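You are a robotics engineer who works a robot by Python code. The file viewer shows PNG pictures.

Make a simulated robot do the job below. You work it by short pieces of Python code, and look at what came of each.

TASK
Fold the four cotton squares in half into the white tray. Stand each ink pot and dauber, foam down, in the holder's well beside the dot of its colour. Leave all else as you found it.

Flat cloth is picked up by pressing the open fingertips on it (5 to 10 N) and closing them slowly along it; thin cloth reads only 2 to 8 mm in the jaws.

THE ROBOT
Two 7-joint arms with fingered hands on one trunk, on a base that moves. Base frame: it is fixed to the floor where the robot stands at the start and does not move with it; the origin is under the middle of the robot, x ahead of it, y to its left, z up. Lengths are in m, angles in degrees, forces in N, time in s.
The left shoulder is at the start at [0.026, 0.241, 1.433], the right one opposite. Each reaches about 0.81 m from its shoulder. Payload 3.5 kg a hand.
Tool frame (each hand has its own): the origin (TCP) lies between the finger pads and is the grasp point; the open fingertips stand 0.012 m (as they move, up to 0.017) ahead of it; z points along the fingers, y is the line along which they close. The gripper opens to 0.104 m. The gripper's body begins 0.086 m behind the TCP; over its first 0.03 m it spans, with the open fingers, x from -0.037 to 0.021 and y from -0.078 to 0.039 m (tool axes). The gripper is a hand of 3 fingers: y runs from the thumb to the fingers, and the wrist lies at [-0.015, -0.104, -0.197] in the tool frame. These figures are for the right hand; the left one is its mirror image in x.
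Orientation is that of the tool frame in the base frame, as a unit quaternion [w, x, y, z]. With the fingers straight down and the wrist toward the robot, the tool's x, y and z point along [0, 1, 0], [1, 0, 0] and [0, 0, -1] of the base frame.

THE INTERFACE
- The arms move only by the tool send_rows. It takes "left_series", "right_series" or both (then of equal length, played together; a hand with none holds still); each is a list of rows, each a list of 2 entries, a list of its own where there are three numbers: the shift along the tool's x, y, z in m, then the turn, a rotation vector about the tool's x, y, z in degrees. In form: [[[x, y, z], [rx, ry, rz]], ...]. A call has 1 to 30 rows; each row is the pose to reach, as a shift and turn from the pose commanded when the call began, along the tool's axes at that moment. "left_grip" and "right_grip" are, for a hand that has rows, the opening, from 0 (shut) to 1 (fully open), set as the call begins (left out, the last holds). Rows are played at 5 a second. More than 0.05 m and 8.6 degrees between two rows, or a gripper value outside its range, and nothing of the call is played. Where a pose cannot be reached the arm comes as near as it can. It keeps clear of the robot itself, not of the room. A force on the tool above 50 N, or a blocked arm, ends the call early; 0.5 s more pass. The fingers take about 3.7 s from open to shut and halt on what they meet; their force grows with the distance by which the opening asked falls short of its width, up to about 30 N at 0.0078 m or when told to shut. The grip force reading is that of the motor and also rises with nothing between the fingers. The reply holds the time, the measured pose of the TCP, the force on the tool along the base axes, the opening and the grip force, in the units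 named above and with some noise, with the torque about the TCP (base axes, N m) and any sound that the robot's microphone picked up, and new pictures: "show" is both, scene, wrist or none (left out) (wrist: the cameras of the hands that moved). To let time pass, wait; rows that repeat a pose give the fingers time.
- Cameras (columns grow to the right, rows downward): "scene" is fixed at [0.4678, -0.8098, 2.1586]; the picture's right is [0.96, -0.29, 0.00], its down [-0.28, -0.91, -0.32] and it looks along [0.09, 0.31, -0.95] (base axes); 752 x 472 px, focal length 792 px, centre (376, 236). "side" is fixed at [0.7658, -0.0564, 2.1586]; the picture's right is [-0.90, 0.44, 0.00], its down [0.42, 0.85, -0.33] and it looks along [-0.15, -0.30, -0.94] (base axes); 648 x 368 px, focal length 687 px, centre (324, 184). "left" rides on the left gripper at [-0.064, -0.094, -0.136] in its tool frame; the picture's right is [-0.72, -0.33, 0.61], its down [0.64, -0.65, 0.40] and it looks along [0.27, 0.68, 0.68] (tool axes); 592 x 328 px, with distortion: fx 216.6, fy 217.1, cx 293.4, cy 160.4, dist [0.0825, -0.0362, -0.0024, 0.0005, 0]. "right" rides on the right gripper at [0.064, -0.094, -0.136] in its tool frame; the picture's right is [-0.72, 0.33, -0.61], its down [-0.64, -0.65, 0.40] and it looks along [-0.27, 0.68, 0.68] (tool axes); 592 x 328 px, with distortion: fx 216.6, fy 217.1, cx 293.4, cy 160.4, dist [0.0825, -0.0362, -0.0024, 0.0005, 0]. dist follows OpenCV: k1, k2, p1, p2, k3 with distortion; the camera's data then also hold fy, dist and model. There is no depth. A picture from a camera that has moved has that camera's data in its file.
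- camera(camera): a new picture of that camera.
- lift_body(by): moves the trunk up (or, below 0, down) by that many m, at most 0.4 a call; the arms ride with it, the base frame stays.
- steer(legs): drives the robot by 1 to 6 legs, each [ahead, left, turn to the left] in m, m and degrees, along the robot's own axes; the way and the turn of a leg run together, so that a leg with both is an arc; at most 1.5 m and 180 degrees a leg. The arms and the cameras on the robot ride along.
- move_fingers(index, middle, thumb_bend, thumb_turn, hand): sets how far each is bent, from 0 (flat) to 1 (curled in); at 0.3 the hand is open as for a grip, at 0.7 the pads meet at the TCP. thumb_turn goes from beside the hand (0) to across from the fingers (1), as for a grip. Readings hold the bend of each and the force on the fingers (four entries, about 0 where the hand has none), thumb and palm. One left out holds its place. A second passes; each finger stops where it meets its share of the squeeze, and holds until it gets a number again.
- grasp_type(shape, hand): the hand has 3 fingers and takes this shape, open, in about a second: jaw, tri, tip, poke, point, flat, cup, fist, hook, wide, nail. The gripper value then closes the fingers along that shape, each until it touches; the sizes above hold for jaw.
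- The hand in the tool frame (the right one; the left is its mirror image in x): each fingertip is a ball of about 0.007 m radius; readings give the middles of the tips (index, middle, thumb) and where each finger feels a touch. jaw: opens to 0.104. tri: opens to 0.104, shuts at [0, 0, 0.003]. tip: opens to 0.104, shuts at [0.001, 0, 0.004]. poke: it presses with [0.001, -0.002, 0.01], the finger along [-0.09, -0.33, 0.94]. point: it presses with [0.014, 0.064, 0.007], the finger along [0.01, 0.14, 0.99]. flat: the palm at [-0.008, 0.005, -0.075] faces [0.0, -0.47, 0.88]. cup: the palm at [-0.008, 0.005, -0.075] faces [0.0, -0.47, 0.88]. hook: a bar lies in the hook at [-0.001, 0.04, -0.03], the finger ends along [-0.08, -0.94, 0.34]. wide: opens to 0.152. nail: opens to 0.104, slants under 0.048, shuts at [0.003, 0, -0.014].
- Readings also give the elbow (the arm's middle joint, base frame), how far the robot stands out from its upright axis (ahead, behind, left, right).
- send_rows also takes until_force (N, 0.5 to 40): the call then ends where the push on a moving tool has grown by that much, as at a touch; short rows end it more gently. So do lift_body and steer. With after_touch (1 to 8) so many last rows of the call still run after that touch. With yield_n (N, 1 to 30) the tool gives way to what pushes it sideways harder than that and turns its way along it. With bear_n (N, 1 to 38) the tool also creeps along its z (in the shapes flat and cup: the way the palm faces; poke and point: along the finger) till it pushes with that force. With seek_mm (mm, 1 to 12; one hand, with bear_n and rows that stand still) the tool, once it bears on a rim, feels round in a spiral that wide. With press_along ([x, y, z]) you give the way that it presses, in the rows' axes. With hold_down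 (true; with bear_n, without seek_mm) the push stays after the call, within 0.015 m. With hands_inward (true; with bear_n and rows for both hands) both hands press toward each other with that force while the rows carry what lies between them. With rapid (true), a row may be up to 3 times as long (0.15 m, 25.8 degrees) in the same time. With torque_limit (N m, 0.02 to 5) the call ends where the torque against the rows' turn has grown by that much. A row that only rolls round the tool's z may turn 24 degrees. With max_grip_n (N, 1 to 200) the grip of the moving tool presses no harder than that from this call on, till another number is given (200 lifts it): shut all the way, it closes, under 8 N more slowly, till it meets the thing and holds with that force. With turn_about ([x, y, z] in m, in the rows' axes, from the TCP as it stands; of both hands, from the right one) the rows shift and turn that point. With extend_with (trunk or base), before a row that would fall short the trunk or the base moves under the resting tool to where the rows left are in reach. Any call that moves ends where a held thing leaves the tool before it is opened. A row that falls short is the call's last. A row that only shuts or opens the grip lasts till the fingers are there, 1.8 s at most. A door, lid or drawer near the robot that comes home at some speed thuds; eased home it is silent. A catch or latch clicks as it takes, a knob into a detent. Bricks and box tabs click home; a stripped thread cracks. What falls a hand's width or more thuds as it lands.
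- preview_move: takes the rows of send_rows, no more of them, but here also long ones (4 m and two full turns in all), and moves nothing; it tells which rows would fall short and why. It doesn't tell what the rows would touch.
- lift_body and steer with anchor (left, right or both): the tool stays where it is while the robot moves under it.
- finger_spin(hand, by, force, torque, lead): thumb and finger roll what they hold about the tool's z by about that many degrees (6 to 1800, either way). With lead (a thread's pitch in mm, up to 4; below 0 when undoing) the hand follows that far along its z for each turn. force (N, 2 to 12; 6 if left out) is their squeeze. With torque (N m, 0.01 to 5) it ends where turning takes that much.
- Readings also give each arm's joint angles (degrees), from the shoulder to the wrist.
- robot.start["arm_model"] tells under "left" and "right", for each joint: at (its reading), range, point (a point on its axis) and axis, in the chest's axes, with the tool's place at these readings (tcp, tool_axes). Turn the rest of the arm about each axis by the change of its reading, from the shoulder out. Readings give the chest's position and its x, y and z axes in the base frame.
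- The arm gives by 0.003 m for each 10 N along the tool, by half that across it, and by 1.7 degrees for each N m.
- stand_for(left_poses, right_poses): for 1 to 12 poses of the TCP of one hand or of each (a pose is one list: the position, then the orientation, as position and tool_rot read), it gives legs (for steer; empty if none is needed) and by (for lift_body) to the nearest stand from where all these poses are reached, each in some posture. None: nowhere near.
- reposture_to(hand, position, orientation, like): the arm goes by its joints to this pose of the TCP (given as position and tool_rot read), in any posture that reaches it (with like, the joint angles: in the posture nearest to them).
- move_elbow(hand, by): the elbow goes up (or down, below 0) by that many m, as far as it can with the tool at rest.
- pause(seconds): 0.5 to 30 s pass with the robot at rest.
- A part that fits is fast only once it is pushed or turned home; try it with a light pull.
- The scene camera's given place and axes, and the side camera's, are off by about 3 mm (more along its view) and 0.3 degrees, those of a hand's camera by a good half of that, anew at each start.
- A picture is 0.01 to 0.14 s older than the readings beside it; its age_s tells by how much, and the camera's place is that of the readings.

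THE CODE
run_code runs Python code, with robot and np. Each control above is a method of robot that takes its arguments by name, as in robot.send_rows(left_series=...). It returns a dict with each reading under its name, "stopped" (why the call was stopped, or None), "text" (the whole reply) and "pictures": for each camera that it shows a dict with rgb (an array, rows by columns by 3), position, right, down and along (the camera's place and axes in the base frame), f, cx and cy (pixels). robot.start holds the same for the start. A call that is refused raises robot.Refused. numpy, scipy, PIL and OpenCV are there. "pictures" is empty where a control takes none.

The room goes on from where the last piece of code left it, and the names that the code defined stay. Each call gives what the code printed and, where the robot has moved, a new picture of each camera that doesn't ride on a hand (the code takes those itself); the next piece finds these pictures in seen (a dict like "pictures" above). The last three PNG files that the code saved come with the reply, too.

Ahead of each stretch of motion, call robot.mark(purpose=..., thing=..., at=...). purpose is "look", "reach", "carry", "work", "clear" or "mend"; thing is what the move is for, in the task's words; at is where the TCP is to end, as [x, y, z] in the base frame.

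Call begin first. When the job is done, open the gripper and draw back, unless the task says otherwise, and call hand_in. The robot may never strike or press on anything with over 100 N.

Request:
begin()

```text
The code runs in /workdir/runs/start0.
t: 0.0
left_position: [0.3416, -0.0559, 1.0451]
left_tool_rot: [-0.001, 0.708, 0.706, -0.001]
left_force: [0.0, 0.0, 0.0]
left_moment: [0.0, 0.0, 0.0]
left_finger_gap: 0.1036
left_grip_force: 0.0
left_shape: jaw
left_bend: [0.3, 0.3, 0.3, 0.97]
left_finger forces: [0.0, 0.1, 0.0, 0.1, 0.0, 0.0]
left_fingertips: [[-0.0058, 0.0579, 0.0033], [0.0099, 0.0588, 0.0042], [-0.0005, -0.0591, 0.0022]]
left_joint angles: [16.5, -3.9, -60.0, 104.7, -20.5, -96.4, 55.3]
left_elbow: [0.12, 0.195, 1.149]
right_position: [0.3309, -0.3766, 0.9679]
right_tool_rot: [0.0, 0.707, 0.707, -0.001]
right_force: [0.0, 0.0, 0.0]
right_moment: [0.0, 0.0, 0.0]
right_finger_gap: 0.1036
right_grip_force: 0.1
right_shape: jaw
right_bend: [0.3, 0.3, 0.3, 0.97]
right_finger forces: [0.0, 0.0, 0.1, 0.0, 0.1, 0.0]
right_fingertips: [[0.0066, 0.0578, 0.0036], [-0.0111, 0.0592, 0.0044], [0.0003, -0.0587, 0.002]]
right_joint angles: [-24.1, 41.0, 2.1, 113.3, 26.9, -48.8, 18.1]
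right_elbow: [-0.044, -0.439, 1.215]
trunk travel left (down, up): [-0.527, 0.227]
robot x, y, heading: [0.0014, 0.003, -0.1]
stands out: [0.42, 0.24, 0.3, 0.51]
chest position: [0.0058, 0.0, 1.4334]
chest axes: [[0.9999, 0.0, -0.0162], [0.0, 1.0, 0.0], [0.0162, 0.0, 0.9999]]
at 0 s; pictures: scene, side
```

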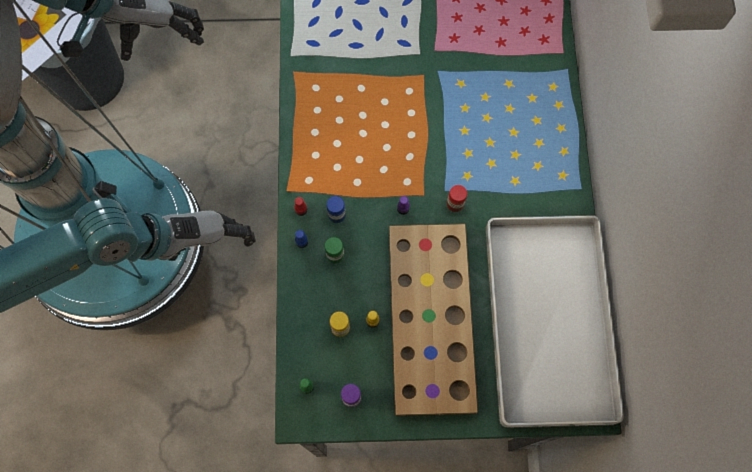

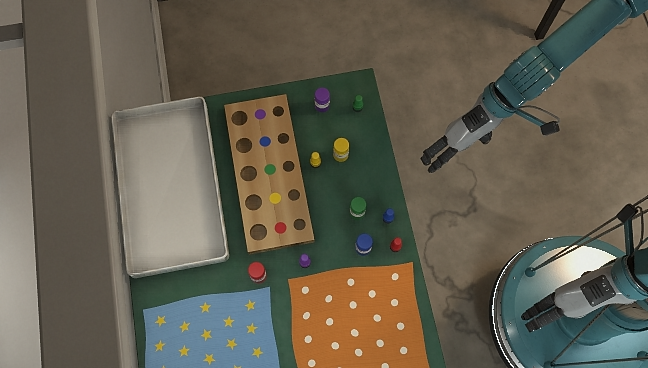

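```python
from PIL import Image
import cv2, json
s=robot.start
for k,v in s.items():
    if k not in('pictures','text'): print(k,v)
print(s['pictures'].keys())
P={}
for c in ['scene','side','left','right']:
    r=robot.camera(camera=c)
    P[c]=r['pictures'][c]
    print(c,{k:v for k,v in P[c].items() if k!='rgb'})
def sv(p,name,sc=2,box=None):
    im=Image.fromarray(np.asarray(p['rgb']).astype(np.uint8))
    if box: im=im.crop(box)
    im=im.resize((int(im.width*sc),int(im.height*sc)),Image.BICUBIC); im.save(name)
sv(P['scene'],'a.png',3,(250,0,680,472));sv(P['left'],'b.png');sv(P['right'],'c.png')
```

```text
stopped None
t 0.0
left_position [0.3416, -0.0559, 1.0451]
left_tool_rot [-0.001, 0.708, 0.706, -0.001]
left_force [0.0, 0.0, 0.0]
left_moment [0.0, 0.0, 0.0]
left_finger_gap 0.1036
left_grip_force 0.0
left_shape jaw
left_bend [0.3, 0.3, 0.3, 0.97]
left_finger forces [0.0, 0.1, 0.0, 0.1, 0.0, 0.0]
left_fingertips [[-0.0058, 0.0579, 0.0033], [0.0099, 0.0588, 0.0042], [-0.0005, -0.0591, 0.0022]]
left_joint angles [16.5, -3.9, -60.0, 104.7, -20.5, -96.4, 55.3]
left_elbow [0.12, 0.195, 1.149]
right_position [0.3309, -0.3766, 0.9679]
right_tool_rot [0.0, 0.707, 0.707, -0.001]
right_force [0.0, 0.0, 0.0]
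right_moment [0.0, 0.0, 0.0]
right_finger_gap 0.1036
right_grip_force 0.1
right_shape jaw
right_bend [0.3, 0.3, 0.3, 0.97]
right_finger forces [0.0, 0.0, 0.1, 0.0, 0.1, 0.0]
right_fingertips [[0.0066, 0.0578, 0.0036], [-0.0111, 0.0592, 0.0044], [0.0003, -0.0587, 0.002]]
right_joint angles [-24.1, 41.0, 2.1, 113.3, 26.9, -48.8, 18.1]
right_elbow [-0.044, -0.439, 1.215]
trunk travel left (down, up) [-0.527, 0.227]
robot x, y, heading [0.0014, 0.003, -0.1]
stands out [0.42, 0.24, 0.3, 0.51]
chest position [0.0058, 0.0, 1.4334]
chest axes [[0.9999, 0.0, -0.0162], [0.0, 1.0, 0.0], [0.0162, 0.0, 0.9999]]
arm_model {'left': {'at': [16.45, -3.92, -59.95, 104.66, -20.49, -96.4, 55.34], 'range': [[-66.0, 170.0], [-23.0, 147.0], [-147.0, 147.0], [2.0, 144.0], [-164.0, 164.0], [-115.0, 115.0], [-172.0, 172.0]], 'point': [[0.02, 0.1735, 0.0], [0.02, 0.2405, 0.0], [0.0456, 0.2343, -0.0866], [0.1185, 0.1951, -0.2829], [0.1633, 0.114, -0.2693], [0.2347, -0.0409, -0.1872], [0.2684, -0.0409, -0.2306]], 'axis': [[0.0, -1.0, 0.0], [0.9591, 0.0, 0.2832], [-0.2825, 0.0684, 0.9568], [-0.8399, -0.4995, -0.2123], [-0.3769, 0.8182, -0.4342], [-0.65, -0.5675, -0.5053], [-0.6138, 0.0, 0.7895]], 'slides': [False, False, False, False, False, False, False], 'tcp': [0.342, -0.0559, -0.3828], 'tool_axes': [[0.0011, 1.0, 0.0009], [0.9999, -0.0011, 0.015], [0.015, 0.0009, -0.9999]]}, 'right': {'at': [-24.12, 41.01, 2.08, 113.31, 26.92, -48.81, 18.1], 'range': [[-66.0, 170.0], [-23.0, 147.0], [-147.0, 147.0], [2.0, 144.0], [-164.0, 164.0], [-115.0, 115.0], [-172.0, 172.0]], 'point': [[0.02, -0.1735, 0.0], [0.02, -0.2405, 0.0], [-0.0079, -0.2999, -0.0623], [-0.0465, -0.4392, -0.2188], [0.0421, -0.436, -0.2487], [0.2255, -0.3916, -0.2644], [0.2592, -0.3916, -0.3078]], 'axis': [[0.0, -1.0, 0.0], [-0.9127, 0.0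, 0.4087], [-0.3084, -0.6562, -0.6887], [0.2349, -0.7541, 0.6134], [0.9686, 0.2345, -0.0826], [0.2463, -0.9501, 0.1914], [0.6126, -0.0004, -0.7904]], 'slides': [False, False, False, False, False, False, False], 'tcp': [0.3326, -0.3766, -0.4602], 'tool_axes': [[-0.0008, 1.0, -0.0011], [0.9999, 0.0008, 0.0136], [0.0136, -0.0011, -0.9999]]}}
dict_keys(['scene', 'right', 'left', 'side'])
scene {'position': array([ 0.4678, -0.8098,  2.1586]), 'right': array([ 0.9566, -0.2913,  0.    ]), 'down': array([-0.276 , -0.9064, -0.3197]), 'along': array([ 0.0931,  0.3058, -0.9475]), 'f': 792.2, 'cx': 376.0, 'cy': 236.0, 'age_s': 0.07}
side {'position': array([ 0.7658, -0.0564,  2.1586]), 'right': array([-0.8973,  0.4414,  0.    ]), 'down': array([ 0.4163,  0.8462, -0.3325]), 'along': array([-0.1468, -0.2983, -0.9431]), 'f': 686.7, 'cx': 324.0, 'cy': 184.0, 'age_s': 0.085}
left {'position': array([ 0.2472, -0.1206,  1.18  ]), 'right': array([-0.3271, -0.7179, -0.6146]), 'down': array([-0.6528,  0.6419, -0.4023]), 'along': array([ 0.6833,  0.2696, -0.6785]), 'f': 216.6, 'cx': 293.4, 'cy': 160.4, 'fy': 217.1, 'dist': array([ 0.0825, -0.0362, -0.0024,  0.0005,  0.    ]), 'model': 'radial', 'age_s': 0.082}
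right {'position': array([ 0.2361, -0.3128,  1.1035]), 'right': array([ 0.3282, -0.7188,  0.6128]), 'down': array([-0.6528, -0.6415, -0.4028]), 'along': array([ 0.6827, -0.2678, -0.6798]), 'f': 216.6, 'cx': 293.4, 'cy': 160.4, 'fy': 217.1, 'dist': array([ 0.0825, -0.0362, -0.0024,  0.0005,  0.    ]), 'model': 'radial', 'age_s': 0.081}
at 0 s; pictures: a.png, b.png, c.png
```

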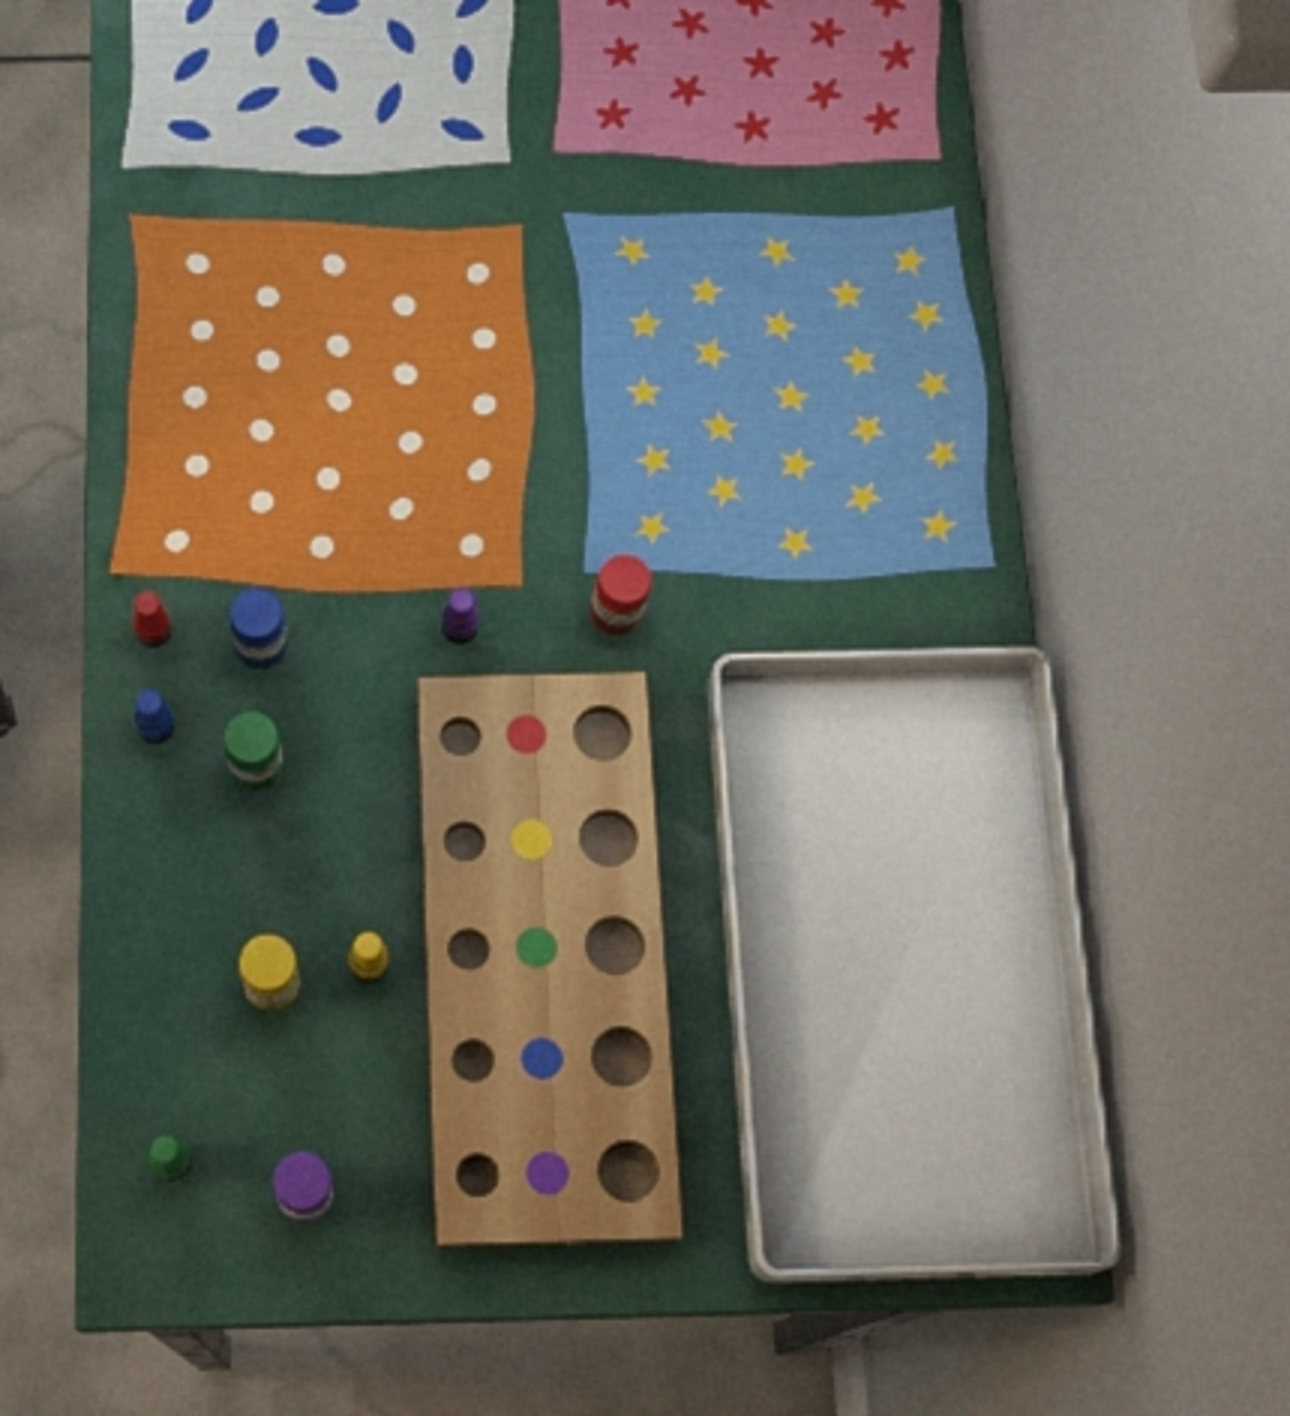

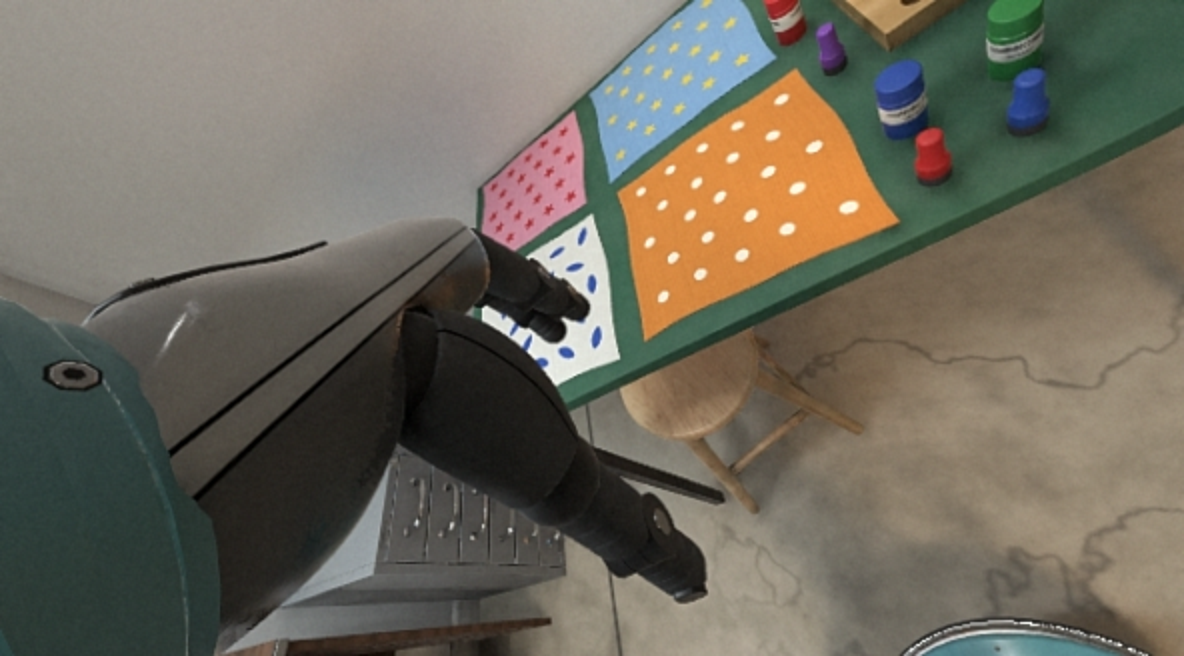

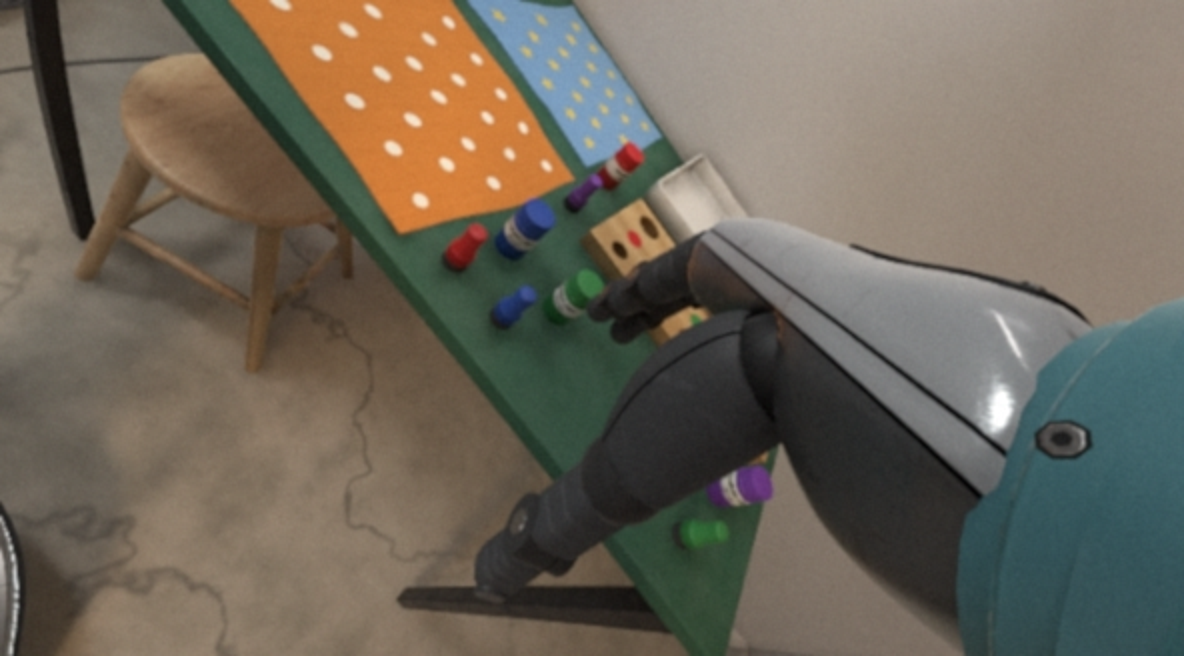

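```python
from scipy.spatial.transform import Rotation as Rot
def ray(p,u,v):
    x=(u-p['cx'])/p['f']; y=(v-p['cy'])/p.get('fy',p['f'])
    if 'dist' in p:
        K=np.array([[p['f'],0,p['cx']],[0,p['fy'],p['cy']],[0,0,1.]])
        x,y=cv2.undistortPointsIter(np.array([[[u,v]]],float),K,np.array(p['dist'],float),None,None,(3,100,1e-9))[0,0]
    d=x*np.array(p['right'])+y*np.array(p['down'])+np.array(p['along'])
    return np.array(p['position'],float),d/np.linalg.norm(d)
def onz(p,u,v,z):
    o,d=ray(p,u,v); return o+d*(z-o[2])/d[2]
def proj(p,X):
    X=np.atleast_2d(X)-np.array(p['position'])
    c=np.stack([X@p['right'],X@p['down'],X@p['along']],1)
    x=c[:,0]/c[:,2]; y=c[:,1]/c[:,2]
    if 'dist' in p:
        k1,k2,p1,p2,k3=p['dist']; r2=x*x+y*y; f=1+k1*r2+k2*r2**2+k3*r2**3
        x,y=x*f+2*p1*x*y+p2*(r2+2*x*x), y*f+p1*(r2+2*y*y)+2*p2*x*y
    return np.stack([p['cx']+p['f']*x,p['cy']+p.get('fy',p['f'])*y],1).squeeze()
def tri(*obs):
    A=np.zeros((3,3));b=np.zeros(3);R=[]
    for p,u,v in obs:
        o,d=ray(p,u,v);M=np.eye(3)-np.outer(d,d);A+=M;b+=M@o;R.append((M,o))
    X=np.linalg.solve(A,b)
    return X,[round(float(np.linalg.norm(M@(X-o))),4) for M,o in R]
def avg(c,n=6):
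    ps=[robot.camera(camera=c)['pictures'][c] for i in range(n)]
    p=dict(ps[-1]); p['rgb']=np.mean([q['rgb'].astype(float) for q in ps],0); return p
for c in P: P[c]=avg(c)
P0=dict(P)
np.set_printoptions(precision=4,suppress=True)
sv(P['side'],'a.png',4,(90,50,450,368))
sv(P['scene'],'b.png',5,(270,170,500,440))
sv(P['left'],'c.png',6,(360,0,560,130))
```

```text
at 0 s; pictures: a.png, b.png, c.png
```

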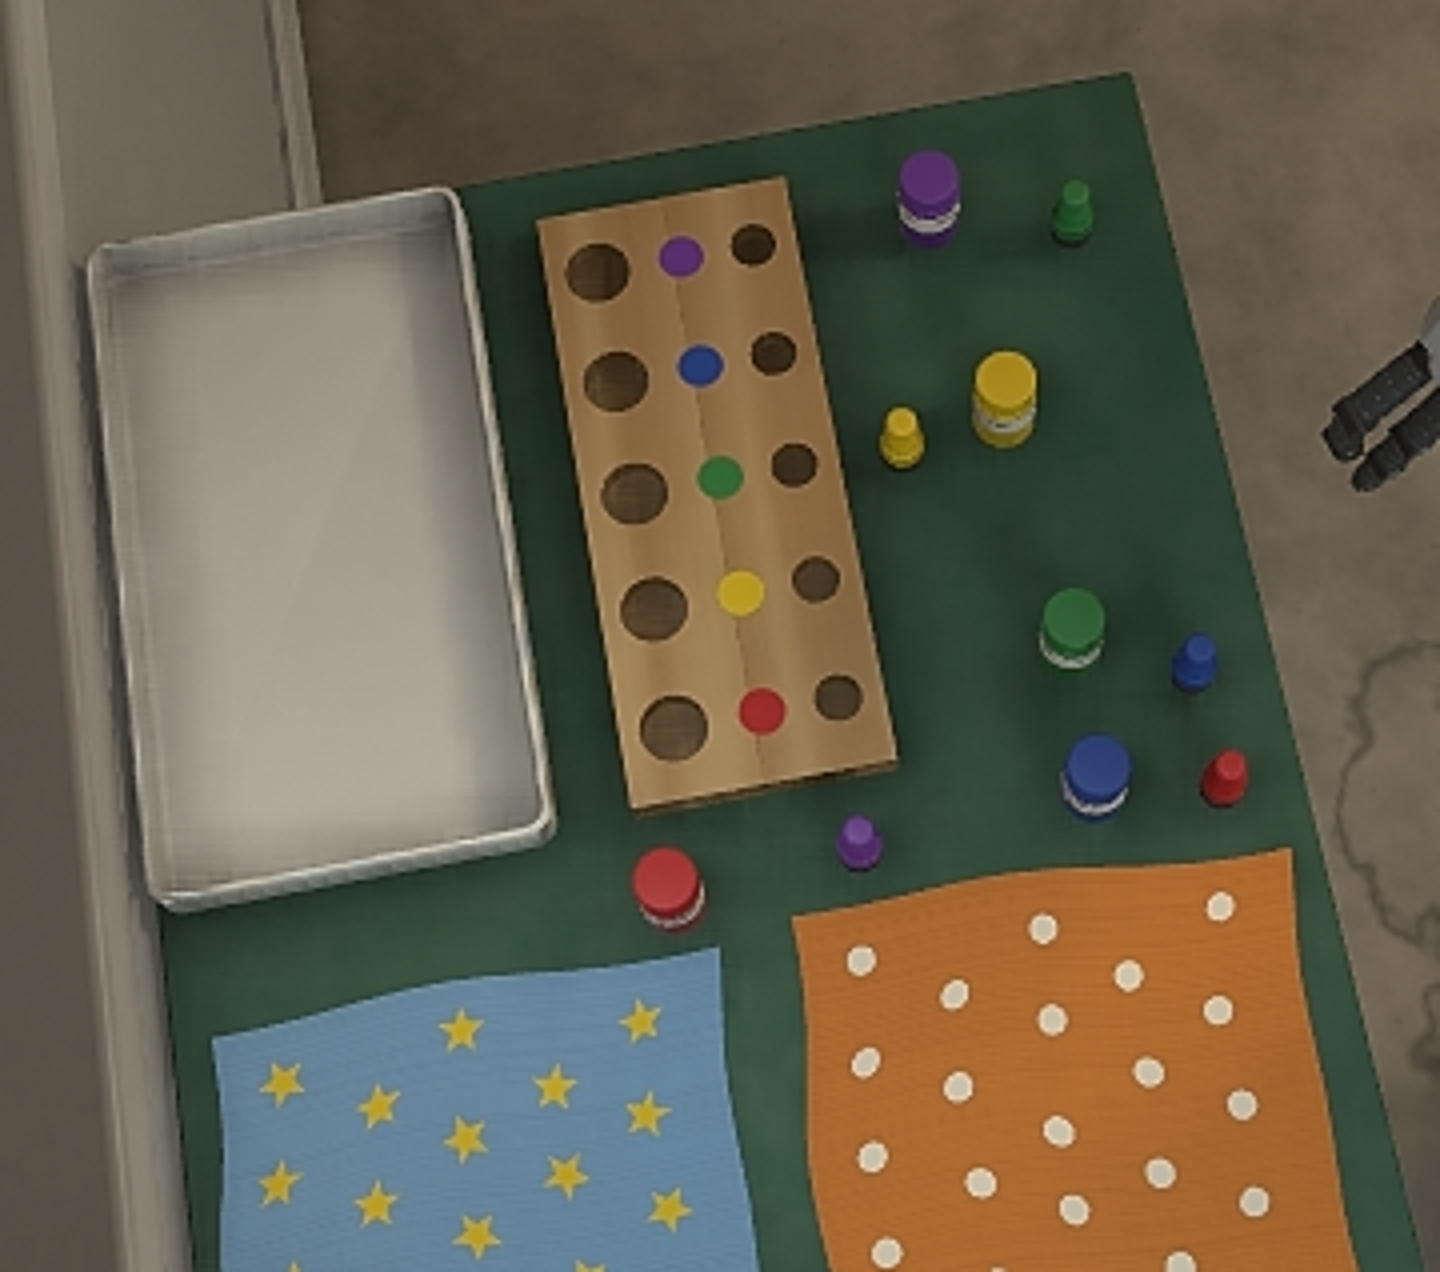

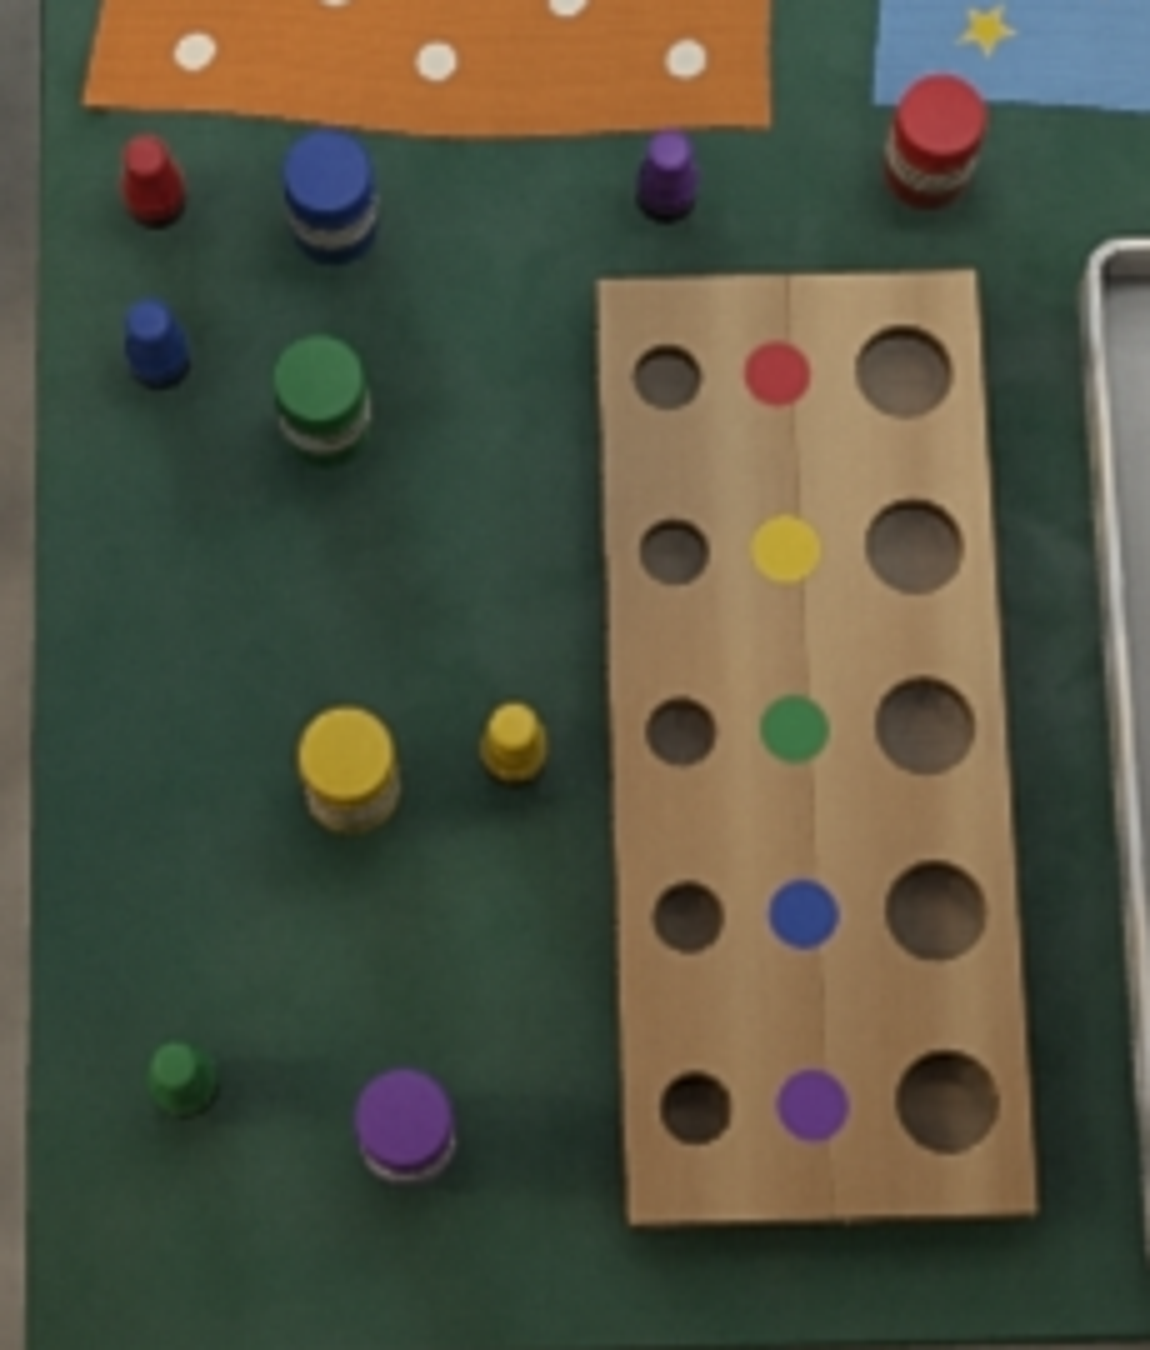

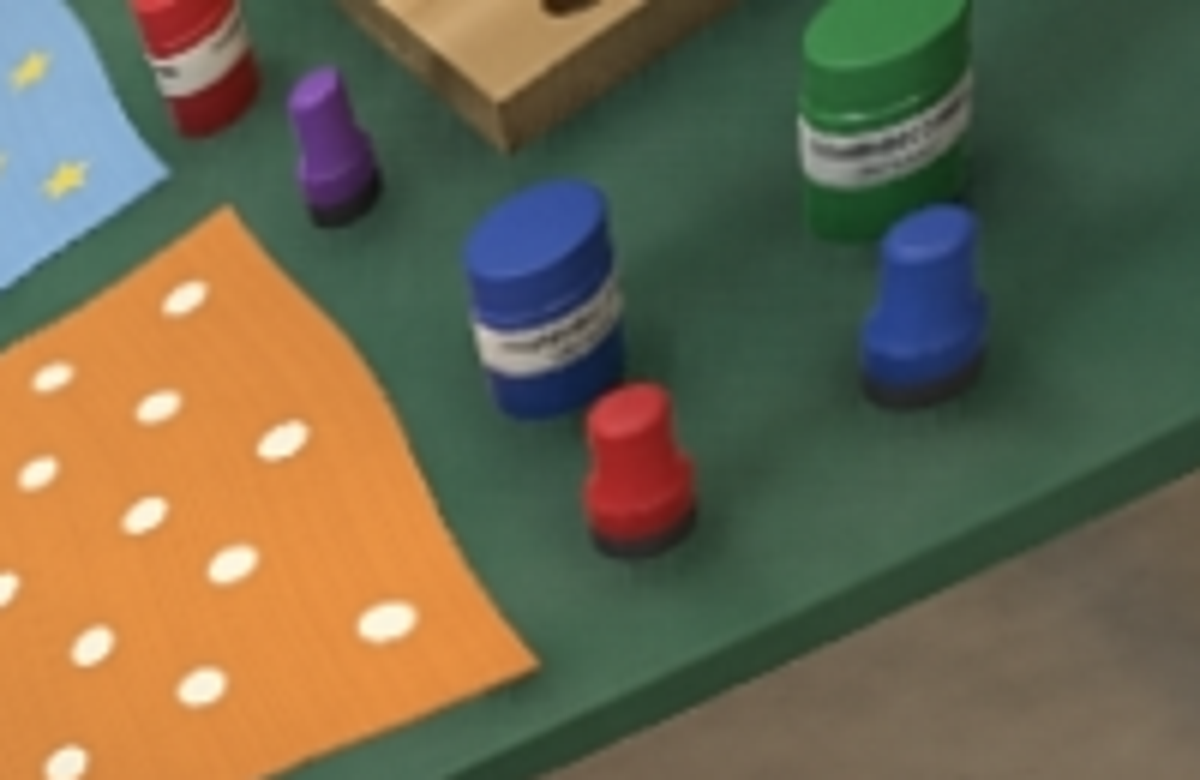

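```python
S=lambda x,y:(P0['scene'],270+x/5,170+y/5)
D=lambda x,y:(P0['side'],90+x/4,50+y/4)
L=lambda x,y:(P0['left'],360+x/6,y/6)
Rr=lambda x,y:(P0['right'],x/2,y/2)
S3=lambda x,y:(P0['scene'],250+x/3,y/3)
pts={
'dot r':[S(777,374),D(762,711)],'dot y':[S(786,549),D(741,593)],'dot g':[S(795,729),D(720,477)],'dot b':[S(803,914),D(701,366)],'dot p':[S(813,1105),D(681,256)],
'W r':[S(903,371),D(674,728)],'W y':[S(914,546),D(654,608)],'W g':[S(925,725),D(634,493)],'W b':[S(935,910),D(616,381)],'W p':[S(947,1101),D(598,272)],
'w r':[S(667,376),D(838,697)],'w y':[S(674,551),D(816,579)],'w g':[S(681,732),D(794,465)],'w b':[S(688,917),D(773,354)],'w p':[S(695,1108),D(753,245)],
'hold c1':[S(598,281),D(897,760),L(505,97)],'hold c2':[S(975,270),D(633,809)],'hold c3':[S(1038,1213),D(537,220)],'hold c4':[S(629,1223),D(785,177)],
'or c1':[S(83,103),D(1291,849),L(541,663),Rr(399,234)],'or c2':[S(770,126),D(793,917),L(230,204),Rr(574,177)],
'or dot':[S(195,51),D(1220,906),L(387,621),Rr(420,201)],
'or dot2':[S(436,61),D(1043,928),L(283,440),Rr(494,183)],
'or dot3':[S(686,59),D(861,960),L(185,297),Rr(546,166)],
'bl c1':[S(874,103),D(719,948),L(170,174)],'bl c2':[S3(995,566),D(213,1039)],
'pot r':[S(941,116),D(665,879)],'pot b':[S(328,172),D(1099,765),L(538,230)],'pot g':[S(319,379),D(1074,618)],'pot y':[S(346,753),D(1006,379)],'pot p':[S(404,1116),D(929,178)],
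'd r':[S(146,156),D(1231,765),L(630,410)],'d b':[S(149,320),D(1200,648),L(931,233)],'d p':[S(671,150),D(858,829),L(315,88)],'d y':[S(514,725),D(902,421)],'d g':[S(175,1064),D(1076,194)],
'tab c':[S3(77,1329),D(1131,72)],
'tray1':[S3(716,657),D(551,830)],'tray2':[S3(1043,652),D(160,900)],'tray3':[S3(1116,1266),D(92,252)],'tray4':[S3(757,1275),D(455,191)],
}
for k,o in pts.items():
    print(k,*tri(*o), tri(*o[:2])[0] if len(o)>2 else '')
```

```text
dot r [ 0.677  -0.4269  0.8437] [0.0024, 0.0024] 
dot y [ 0.6604 -0.4877  0.8428] [0.0024, 0.0024] 
dot g [ 0.6438 -0.5489  0.8434] [0.0025, 0.0025] 
dot b [ 0.6268 -0.6095  0.8427] [0.0026, 0.0026] 
dot p [ 0.6102 -0.6706  0.844 ] [0.0027, 0.0027] 
W r [ 0.7197 -0.4384  0.8428] [0.0025, 0.0025] 
W y [ 0.703  -0.4997  0.8432] [0.0025, 0.0025] 
W g [ 0.6866 -0.5604  0.843 ] [0.0027, 0.0027] 
W b [ 0.6696 -0.6211  0.8427] [0.0028, 0.0028] 
W p [ 0.6529 -0.6821  0.8425] [0.0027, 0.0027] 
w r [ 0.6401 -0.4166  0.8442] [0.0025, 0.0025] 
w y [ 0.6233 -0.4775  0.8437] [0.0025, 0.0025] 
w g [ 0.6067 -0.5385  0.8424] [0.0027, 0.0027] 
w b [ 0.59   -0.5993  0.8421] [0.0028, 0.0028] 
w p [ 0.5731 -0.6602  0.8427] [0.0029, 0.0029] 
hold c1 [ 0.6252 -0.377   0.8291] [0.0066, 0.0041, 0.0067] [ 0.6277 -0.3752  0.8418]
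hold c2 [ 0.7554 -0.4101  0.8427] [0.0019, 0.0019] 
hold c3 [ 0.6697 -0.7248  0.8409] [0.0026, 0.0026] 
hold c4 [ 0.5411 -0.6892  0.8423] [0.0027, 0.0027] 
or c1 [ 0.4671 -0.2532  0.8117] [0.0092, 0.0037, 0.0041, 0.0047] [ 0.4715 -0.2519  0.8289]
or c2 [ 0.7053 -0.332   0.8065] [0.0082, 0.004, 0.0059, 0.002] [ 0.7067 -0.3307  0.8242]
or dot [ 0.5119 -0.2435  0.8069] [0.0093, 0.0038, 0.0041, 0.0043] [ 0.5158 -0.2426  0.8256]
or dot2 [ 0.596  -0.2728  0.8061] [0.0092, 0.0038, 0.0045, 0.0038] [ 0.5986 -0.2715  0.8245]
or dot3 [ 0.6843 -0.2983  0.8049] [0.0092, 0.0037, 0.0047, 0.0037] [ 0.6858 -0.2968  0.8239]
bl c1 [ 0.7448 -0.3342  0.808 ] [0.0073, 0.0038, 0.0066] [ 0.7457 -0.3329  0.8236]
bl c2 [ 0.9846 -0.4011  0.8225] [0.0017, 0.0017] 
pot r [ 0.7556 -0.3632  0.8763] [0.0022, 0.0022] 
pot b [ 0.5424 -0.3224  0.8637] [0.0067, 0.0041, 0.0063] [ 0.5456 -0.3216  0.8775]
pot g [ 0.5222 -0.393   0.8769] [0.0024, 0.0024] 
pot y [ 0.4952 -0.5204  0.8778] [0.0026, 0.0026] 
pot p [ 0.4802 -0.6393  0.8766] [0.0025, 0.0025] 
d r [ 0.4833 -0.295   0.8574] [0.0062, 0.0043, 0.0058] [ 0.4871 -0.2949  0.8707]
d b [ 0.4687 -0.3538  0.8575] [0.0058, 0.0049, 0.0054] [ 0.4725 -0.3536  0.8708]
d p [ 0.6609 -0.3468  0.8554] [0.007, 0.0041, 0.006] [ 0.6626 -0.3459  0.8708]
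d y [ 0.5512 -0.5258  0.8704] [0.0024, 0.0024] 
d g [ 0.414  -0.6007  0.8691] [0.0024, 0.0024] 
tab c [ 0.3402 -0.6735  0.8218] [0.0024, 0.0024] 
tray1 [ 0.7959 -0.4159  0.8515] [0.0015, 0.0015] 
tray2 [ 0.9797 -0.4681  0.8503] [0.0007, 0.0007] 
tray3 [ 0.8874 -0.8074  0.8475] [0.0025, 0.0025] 
tray4 [ 0.7015 -0.7558  0.8474] [0.0036, 0.0036]
at 0 s; pictures: none, as the robot has not moved
```

```python
from scipy import ndimage as ndi
from scipy.optimize import least_squares
def blob(p,u,v,r=6):
    # centroid of colour contrast blob near (u,v); edge-based pixel coordinates
    im=p['rgb'].astype(float);H,W=im.shape[:2]
    for it in range(3):
        i0,j0=int(v),int(u)
        if i0-r<0 or j0-r<0 or i0+r>=H or j0+r>=W: return None
        w=im[i0-r:i0+r+1,j0-r:j0+r+1]
        bd=np.concatenate([w[0],w[-1],w[:,0],w[:,-1]]);bg=np.median(bd,0)
        d=np.linalg.norm(w-bg,axis=2); m=d.max()
        if m<35: return None
        lab,n=ndi.label(d>0.4*m)
        cs=ndi.center_of_mass(d,lab,range(1,n+1)); k=np.argmin([np.hypot(c[0]-r,c[1]-r) for c in cs])
        mk=ndi.binary_dilation(lab==k+1)
        ww=np.clip(d-0.2*m,0,0.6*m)*mk
        c=ndi.center_of_mass(ww); u,v=j0-r+c[1]+.5,i0-r+c[0]+.5
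    return u,v
org=[(197,263),(334,264),(478,273),(267,296),(403,305),(202,330),(338,345),(484,338),(267,360),(405,374),(195,397),(339,400),(484,404),(261,430),(410,442),(197,465),(328,478),(479,469),(261,501),(401,508),(176,541),(321,547),(471,545)]
blu=[(632,250),(777,251),(909,261),(706,291),(846,293),(645,324),(779,325),(926,315),(711,353),(859,361),(644,391),(791,396),(933,384),(719,427),(867,428),(654,460),(796,464),(942,453),(724,490),(863,497),(652,527),(795,542),(939,526)]
wh=[(190,129),(318,136),(462,129),(257,98),(389,103),(191,64),(322,74),(463,63),(266,37),(401,37)]
pk=[(613,115),(752,127),(882,119),(688,90),(824,93),(622,52),(761,64),(897,56),(690,22),(826,33)]
obs=[]
for i,(x,y) in enumerate(org+blu+wh+pk):
    uv=blob(P0['scene'],250+x/3,y/3,8)
    if uv is None: continue
    o={'scene':uv}
    Xs=onz(P0['scene'],*uv,0.824); Xh=onz(P0['scene'],*uv,0.806)+np.array([-0.005,-0.009,0])
    for c,X,r in[('side',Xs,7),('left',Xh,5),('right',Xh,5)]:
        q=proj(P0[c],X)
        if not(0<q[0]<640 and 0<q[1]<370):continue
        if c!='side' and i>=23+23: continue
        if c!='side' and i>=23: r=3
        b=blob(P0[c],*q,r)
        if b is not None: o[c]=b
    obs.append(o)
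ims=[]
for c in['left','right']:
    im=cv2.resize(P0[c]['rgb'].astype(np.uint8),None,fx=4,fy=4,interpolation=cv2.INTER_CUBIC)
    for i,o in enumerate(obs):
        if c in o:
            cv2.circle(im,(int(o[c][0]*4),int(o[c][1]*4)),2,(0,0,0),-1);cv2.putText(im,str(i),(int(o[c][0]*4)+5,int(o[c][1]*4)),0,0.45,(0,0,0))
    ims.append(im)
Image.fromarray(ims[0][:800,900:1900]).save('a.png');Image.fromarray(ims[1][:600,400:1500]).save('b.png')
```

```text
at 0 s; pictures: a.png, b.png
```

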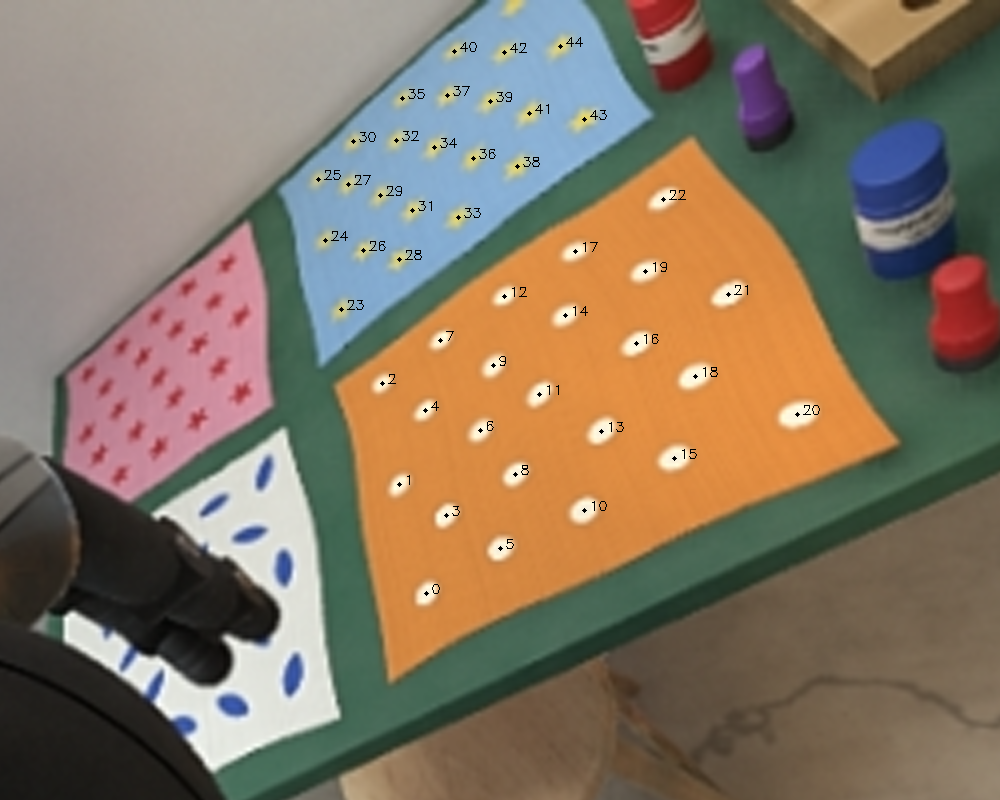

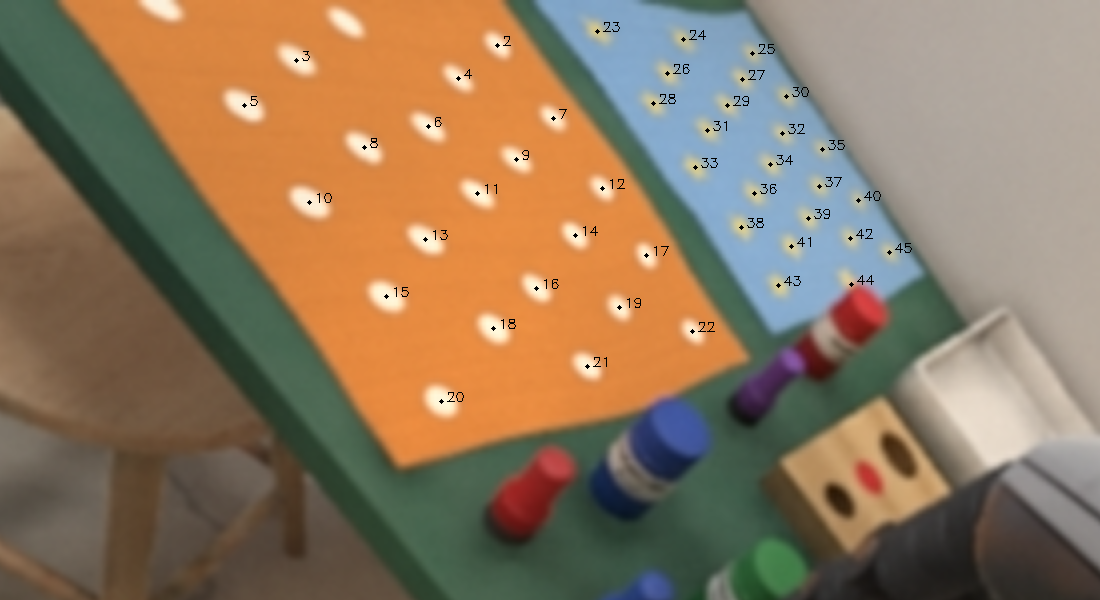

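```python
cams=['scene','side','left','right']
def adj(p,d):
    q=dict(p);R=Rot.from_rotvec(d[3:6]).as_matrix()
    q['position']=np.array(p['position'])+d[:3]
    for k in['right','down','along']: q[k]=R@np.array(p[k])
    return q
obs[44].pop('right',None)
O=[(o,0) for o in obs if len(o)>1]
def cname(p): return [c for c in cams if P0[c] is p][0]
extra={'dot r':[(P0['right'],(400+869)/4,477/4)],'w r':[(P0['right'],(400+840)/4,500/4)],'W r':[(P0['right'],(400+899)/4,455/4)],
'pot b':[(P0['right'],(400+680)/4,426/4)],'d r':[(P0['right'],(400+555)/4,465/4)],'pot r':[(P0['right'],(400+867)/4,306/4)],'pot g':[(P0['right'],(400+778)/4,565/4)]}
names=[None]*len(O)
for k,o in pts.items():
    if k.startswith('tray') or k.startswith('or dot'): continue
    g=1 if k[:2] in('do','W ','w ','ho') else 2 if k.startswith('pot') else 3 if k.startswith('d ') else 0
    O.append(({cname(p):(u,v) for p,u,v in o+extra.get(k,[])},g));names.append(k)
X0=np.array([tri(*[(P0[c],*uv) for c,uv in o.items()])[0][:2] for o,g in O])
G=np.array([g for o,g in O])
idx={c:[i for i,(o,g) in enumerate(O) if c in o] for c in cams}
UV={c:np.array([O[i][0][c] for i in idx[c]]) for c in cams}
sig=np.array([0.25 if n is None else 0.5 for n in names])
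def res(x):
    r=[];Z=x[24:28];X=np.c_[x[28:].reshape(-1,2),Z[G]]
    for j,c in enumerate(cams):
        d=x[6*j:6*j+6];k=1 if j<2 else 0.6
        r.append(d[:3]/(0.003*k));r.append(d[3:]/np.radians(0.3*k))
        r.append(((proj(adj(P0[c],d),X[idx[c]])-UV[c])/sig[idx[c],None]).ravel())
    return np.concatenate(r)
so=least_squares(res,np.r_[np.zeros(24),.81,.83,.865,.857,X0.ravel()],loss='soft_l1',x_scale='jac')
x=so.x;print(np.std(res(x)),x[24:28]);cov=np.linalg.inv(so.jac.T@so.jac);print(np.sqrt(np.diag(cov))[24:32])
DC={c:x[6*j:6*j+6] for j,c in enumerate(cams)}
for c in cams: print(c,DC[c][:3],np.degrees(DC[c][3:]))
PA={c:adj(P0[c],DC[c]) for c in cams}
XY=x[28:].reshape(-1,2);M={}
for n,a,g in zip(names,XY,G):
    if n: M[n]=np.r_[a,x[24+g]];print(n,M[n])
for k in['tray1','tray2','tray3','tray4']: print(k,tri(*[(PA[cname(p)],u,v) for p,u,v in pts[k]]))
```

```text
0.3474430877789134 [0.8002 0.8219 0.8559 0.8481]
[0.002  0.002  0.0019 0.0019 0.0018 0.0016 0.0019 0.0017]
scene [-0.0003 -0.0029 -0.0001] [-0.4388 -0.1011  0.1382]
side [-0.0001 -0.     -0.0013] [ 0.0165 -0.0524 -0.0097]
left [ 0.0013  0.0008 -0.    ] [ 0.1117 -0.0915  0.1108]
right [-0.001   0.0001  0.0005] [-0.0825 -0.0898 -0.0679]
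dot r [ 0.679  -0.433   0.8219]
dot y [ 0.6622 -0.4948  0.8219]
dot g [ 0.6454 -0.5569  0.8219]
dot b [ 0.6282 -0.6183  0.8219]
dot p [ 0.6115 -0.6804  0.8219]
W r [ 0.7222 -0.4448  0.8219]
W y [ 0.7054 -0.5069  0.8219]
W g [ 0.6888 -0.5684  0.8219]
W b [ 0.6717 -0.63    0.8219]
W p [ 0.6549 -0.6919  0.8219]
w r [ 0.6414 -0.4227  0.8219]
w y [ 0.6245 -0.4844  0.8219]
w g [ 0.6077 -0.5463  0.8219]
w b [ 0.5909 -0.6079  0.8219]
w p [ 0.5738 -0.6698  0.8219]
hold c1 [ 0.6284 -0.3817  0.8219]
hold c2 [ 0.7584 -0.416   0.8219]
hold c3 [ 0.672  -0.7351  0.8219]
hold c4 [ 0.5414 -0.6992  0.8219]
or c1 [ 0.4705 -0.256   0.8002]
or c2 [ 0.7092 -0.3355  0.8002]
bl c1 [ 0.7487 -0.3379  0.8002]
bl c2 [ 0.9912 -0.4067  0.8002]
pot r [ 0.7584 -0.3683  0.8559]
pot b [ 0.5453 -0.3266  0.8559]
pot g [ 0.522  -0.3981  0.8559]
pot y [ 0.4945 -0.5279  0.8559]
pot p [ 0.4795 -0.6485  0.8559]
d r [ 0.4857 -0.2993  0.8481]
d b [ 0.4712 -0.3589  0.8481]
d p [ 0.6643 -0.3507  0.8481]
d y [ 0.5514 -0.5334  0.8481]
d g [ 0.4123 -0.6095  0.8481]
tab c [ 0.3376 -0.6837  0.8002]
tray1 (array([ 0.7994, -0.4218,  0.8305]), [0.0008, 0.0008])
tray2 (array([ 0.9858, -0.4745,  0.8305]), [0.0015, 0.0015])
tray3 (array([ 0.8927, -0.8184,  0.829 ]), [0.0004, 0.0004])
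tray4 (array([ 0.7042, -0.7665,  0.8275]), [0.0008, 0.0008])
at 0 s; pictures: none, as the robot has not moved
```

```python
ZT=0.800
a=onz(PA['scene'],250+91/3,5/3,ZT);b=onz(PA['scene'],250+77/3,1329/3,ZT);print(a,b,np.degrees(np.arctan2(a[0]-b[0],a[1]-b[1])))
TH=-np.arctan2(a[0]-b[0],a[1]-b[1])
RT=Rot.from_rotvec([0,0,TH]).as_matrix()
def T2B(t): return np.asarray(t,float)@RT.T
def B2T(b): return np.asarray(b,float)@RT
for k,v in M.items(): print(k,B2T(v))
for k in['tray1','tray2','tray3','tray4']: print(k,B2T(onz(PA['scene'],*pts[k][0][1:],0.83)))
def ortho(p,ur,vr,z=ZT,res=0.001,grid=0.05):
    # picture: right = +u (away from robot), up = +v (left)
    us=np.arange(ur[0],ur[1],res)+res/2;vs=np.arange(vr[1],vr[0],-res)-res/2
    U,V=np.meshgrid(us,vs);X=T2B(np.c_[U.ravel(),V.ravel(),np.full(U.size,z)])
    q=proj(p,X);dd=(X-p['position']);dep=dd@p['along']/np.linalg.norm(dd,axis=1);q[dep<0.5]=-10
    im=cv2.remap(np.asarray(p['rgb']).astype(np.uint8),(q[:,0]-.5).reshape(U.shape).astype('f'),(q[:,1]-.5).reshape(U.shape).astype('f'),cv2.INTER_CUBIC)
    if grid:
        ov=im.copy()
        for u in np.arange(np.ceil(ur[0]/grid)*grid,ur[1],grid):
            x=int(round((u-ur[0])/res));cv2.line(ov,(x,0),(x,9999),(255,255,255),1);cv2.putText(im,'%.2f'%u,(x+2,12),0,0.4,(255,255,0));cv2.putText(ov,'%.2f'%u,(x+2,12),0,0.4,(255,255,0))
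        for v in np.arange(np.ceil(vr[0]/grid)*grid,vr[1],grid):
            y=int(round((vr[1]-v)/res));cv2.line(ov,(0,y),(9999,y),(255,255,255),1);cv2.putText(im,'%.2f'%v,(2,y-2),0,0.4,(255,255,0));cv2.putText(ov,'%.2f'%v,(2,y-2),0,0.4,(255,255,0))
        im=cv2.addWeighted(im,0.75,ov,0.25,0)
    return im
Image.fromarray(ortho(PA['scene'],(0.3,1.2),(-0.65,0.45))).save('a.png')
Image.fromarray(ortho(PA['left'],(0.3,1.2),(-0.3,0.6))).save('b.png')
```

```text
[0.5614 0.1422 0.8   ] [ 0.3377 -0.684   0.8   ] 15.149458286839055
dot r [ 0.7686 -0.2405  0.8219]
dot y [ 0.7685 -0.3046  0.8219]
dot g [ 0.7685 -0.3688  0.8219]
dot b [ 0.768  -0.4326  0.8219]
dot p [ 0.7681 -0.497   0.8219]
W r [ 0.8133 -0.2406  0.8219]
W y [ 0.8133 -0.3049  0.8219]
W g [ 0.8135 -0.3687  0.8219]
W b [ 0.813  -0.4326  0.8219]
W p [ 0.813  -0.4967  0.8219]
w r [ 0.7296 -0.2404  0.8219]
w y [ 0.7294 -0.3044  0.8219]
w g [ 0.7294 -0.3685  0.8219]
w b [ 0.7292 -0.4324  0.8219]
w p [ 0.7289 -0.4965  0.8219]
hold c1 [ 0.7063 -0.2042  0.8219]
hold c2 [ 0.8408 -0.2034  0.8219]
hold c3 [ 0.8407 -0.5339  0.8219]
hold c4 [ 0.7053 -0.5334  0.8219]
or c1 [ 0.5211 -0.1241  0.8002]
or c2 [ 0.7722 -0.1385  0.8002]
bl c1 [ 0.811  -0.1305  0.8002]
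bl c2 [ 1.0631 -0.1335  0.8002]
pot r [ 0.8282 -0.1573  0.8559]
pot b [ 0.6117 -0.1727  0.8559]
pot g [ 0.6079 -0.2479  0.8559]
pot y [ 0.6153 -0.3804  0.8559]
pot p [ 0.6323 -0.5007  0.8559]
d r [ 0.547  -0.162   0.8481]
d b [ 0.5486 -0.2233  0.8481]
d p [ 0.7329 -0.1649  0.8481]
d y [ 0.6717 -0.3707  0.8481]
d g [ 0.5573 -0.4806  0.8481]
tab c [ 0.5045 -0.5717  0.8002]
tray1 [ 0.8827 -0.1981  0.83  ]
tray2 [ 1.0772 -0.2003  0.83  ]
tray3 [ 1.0757 -0.5568  0.83  ]
tray4 [ 0.8789 -0.556   0.83  ]
at 0 s; pictures: a.png, b.png
```

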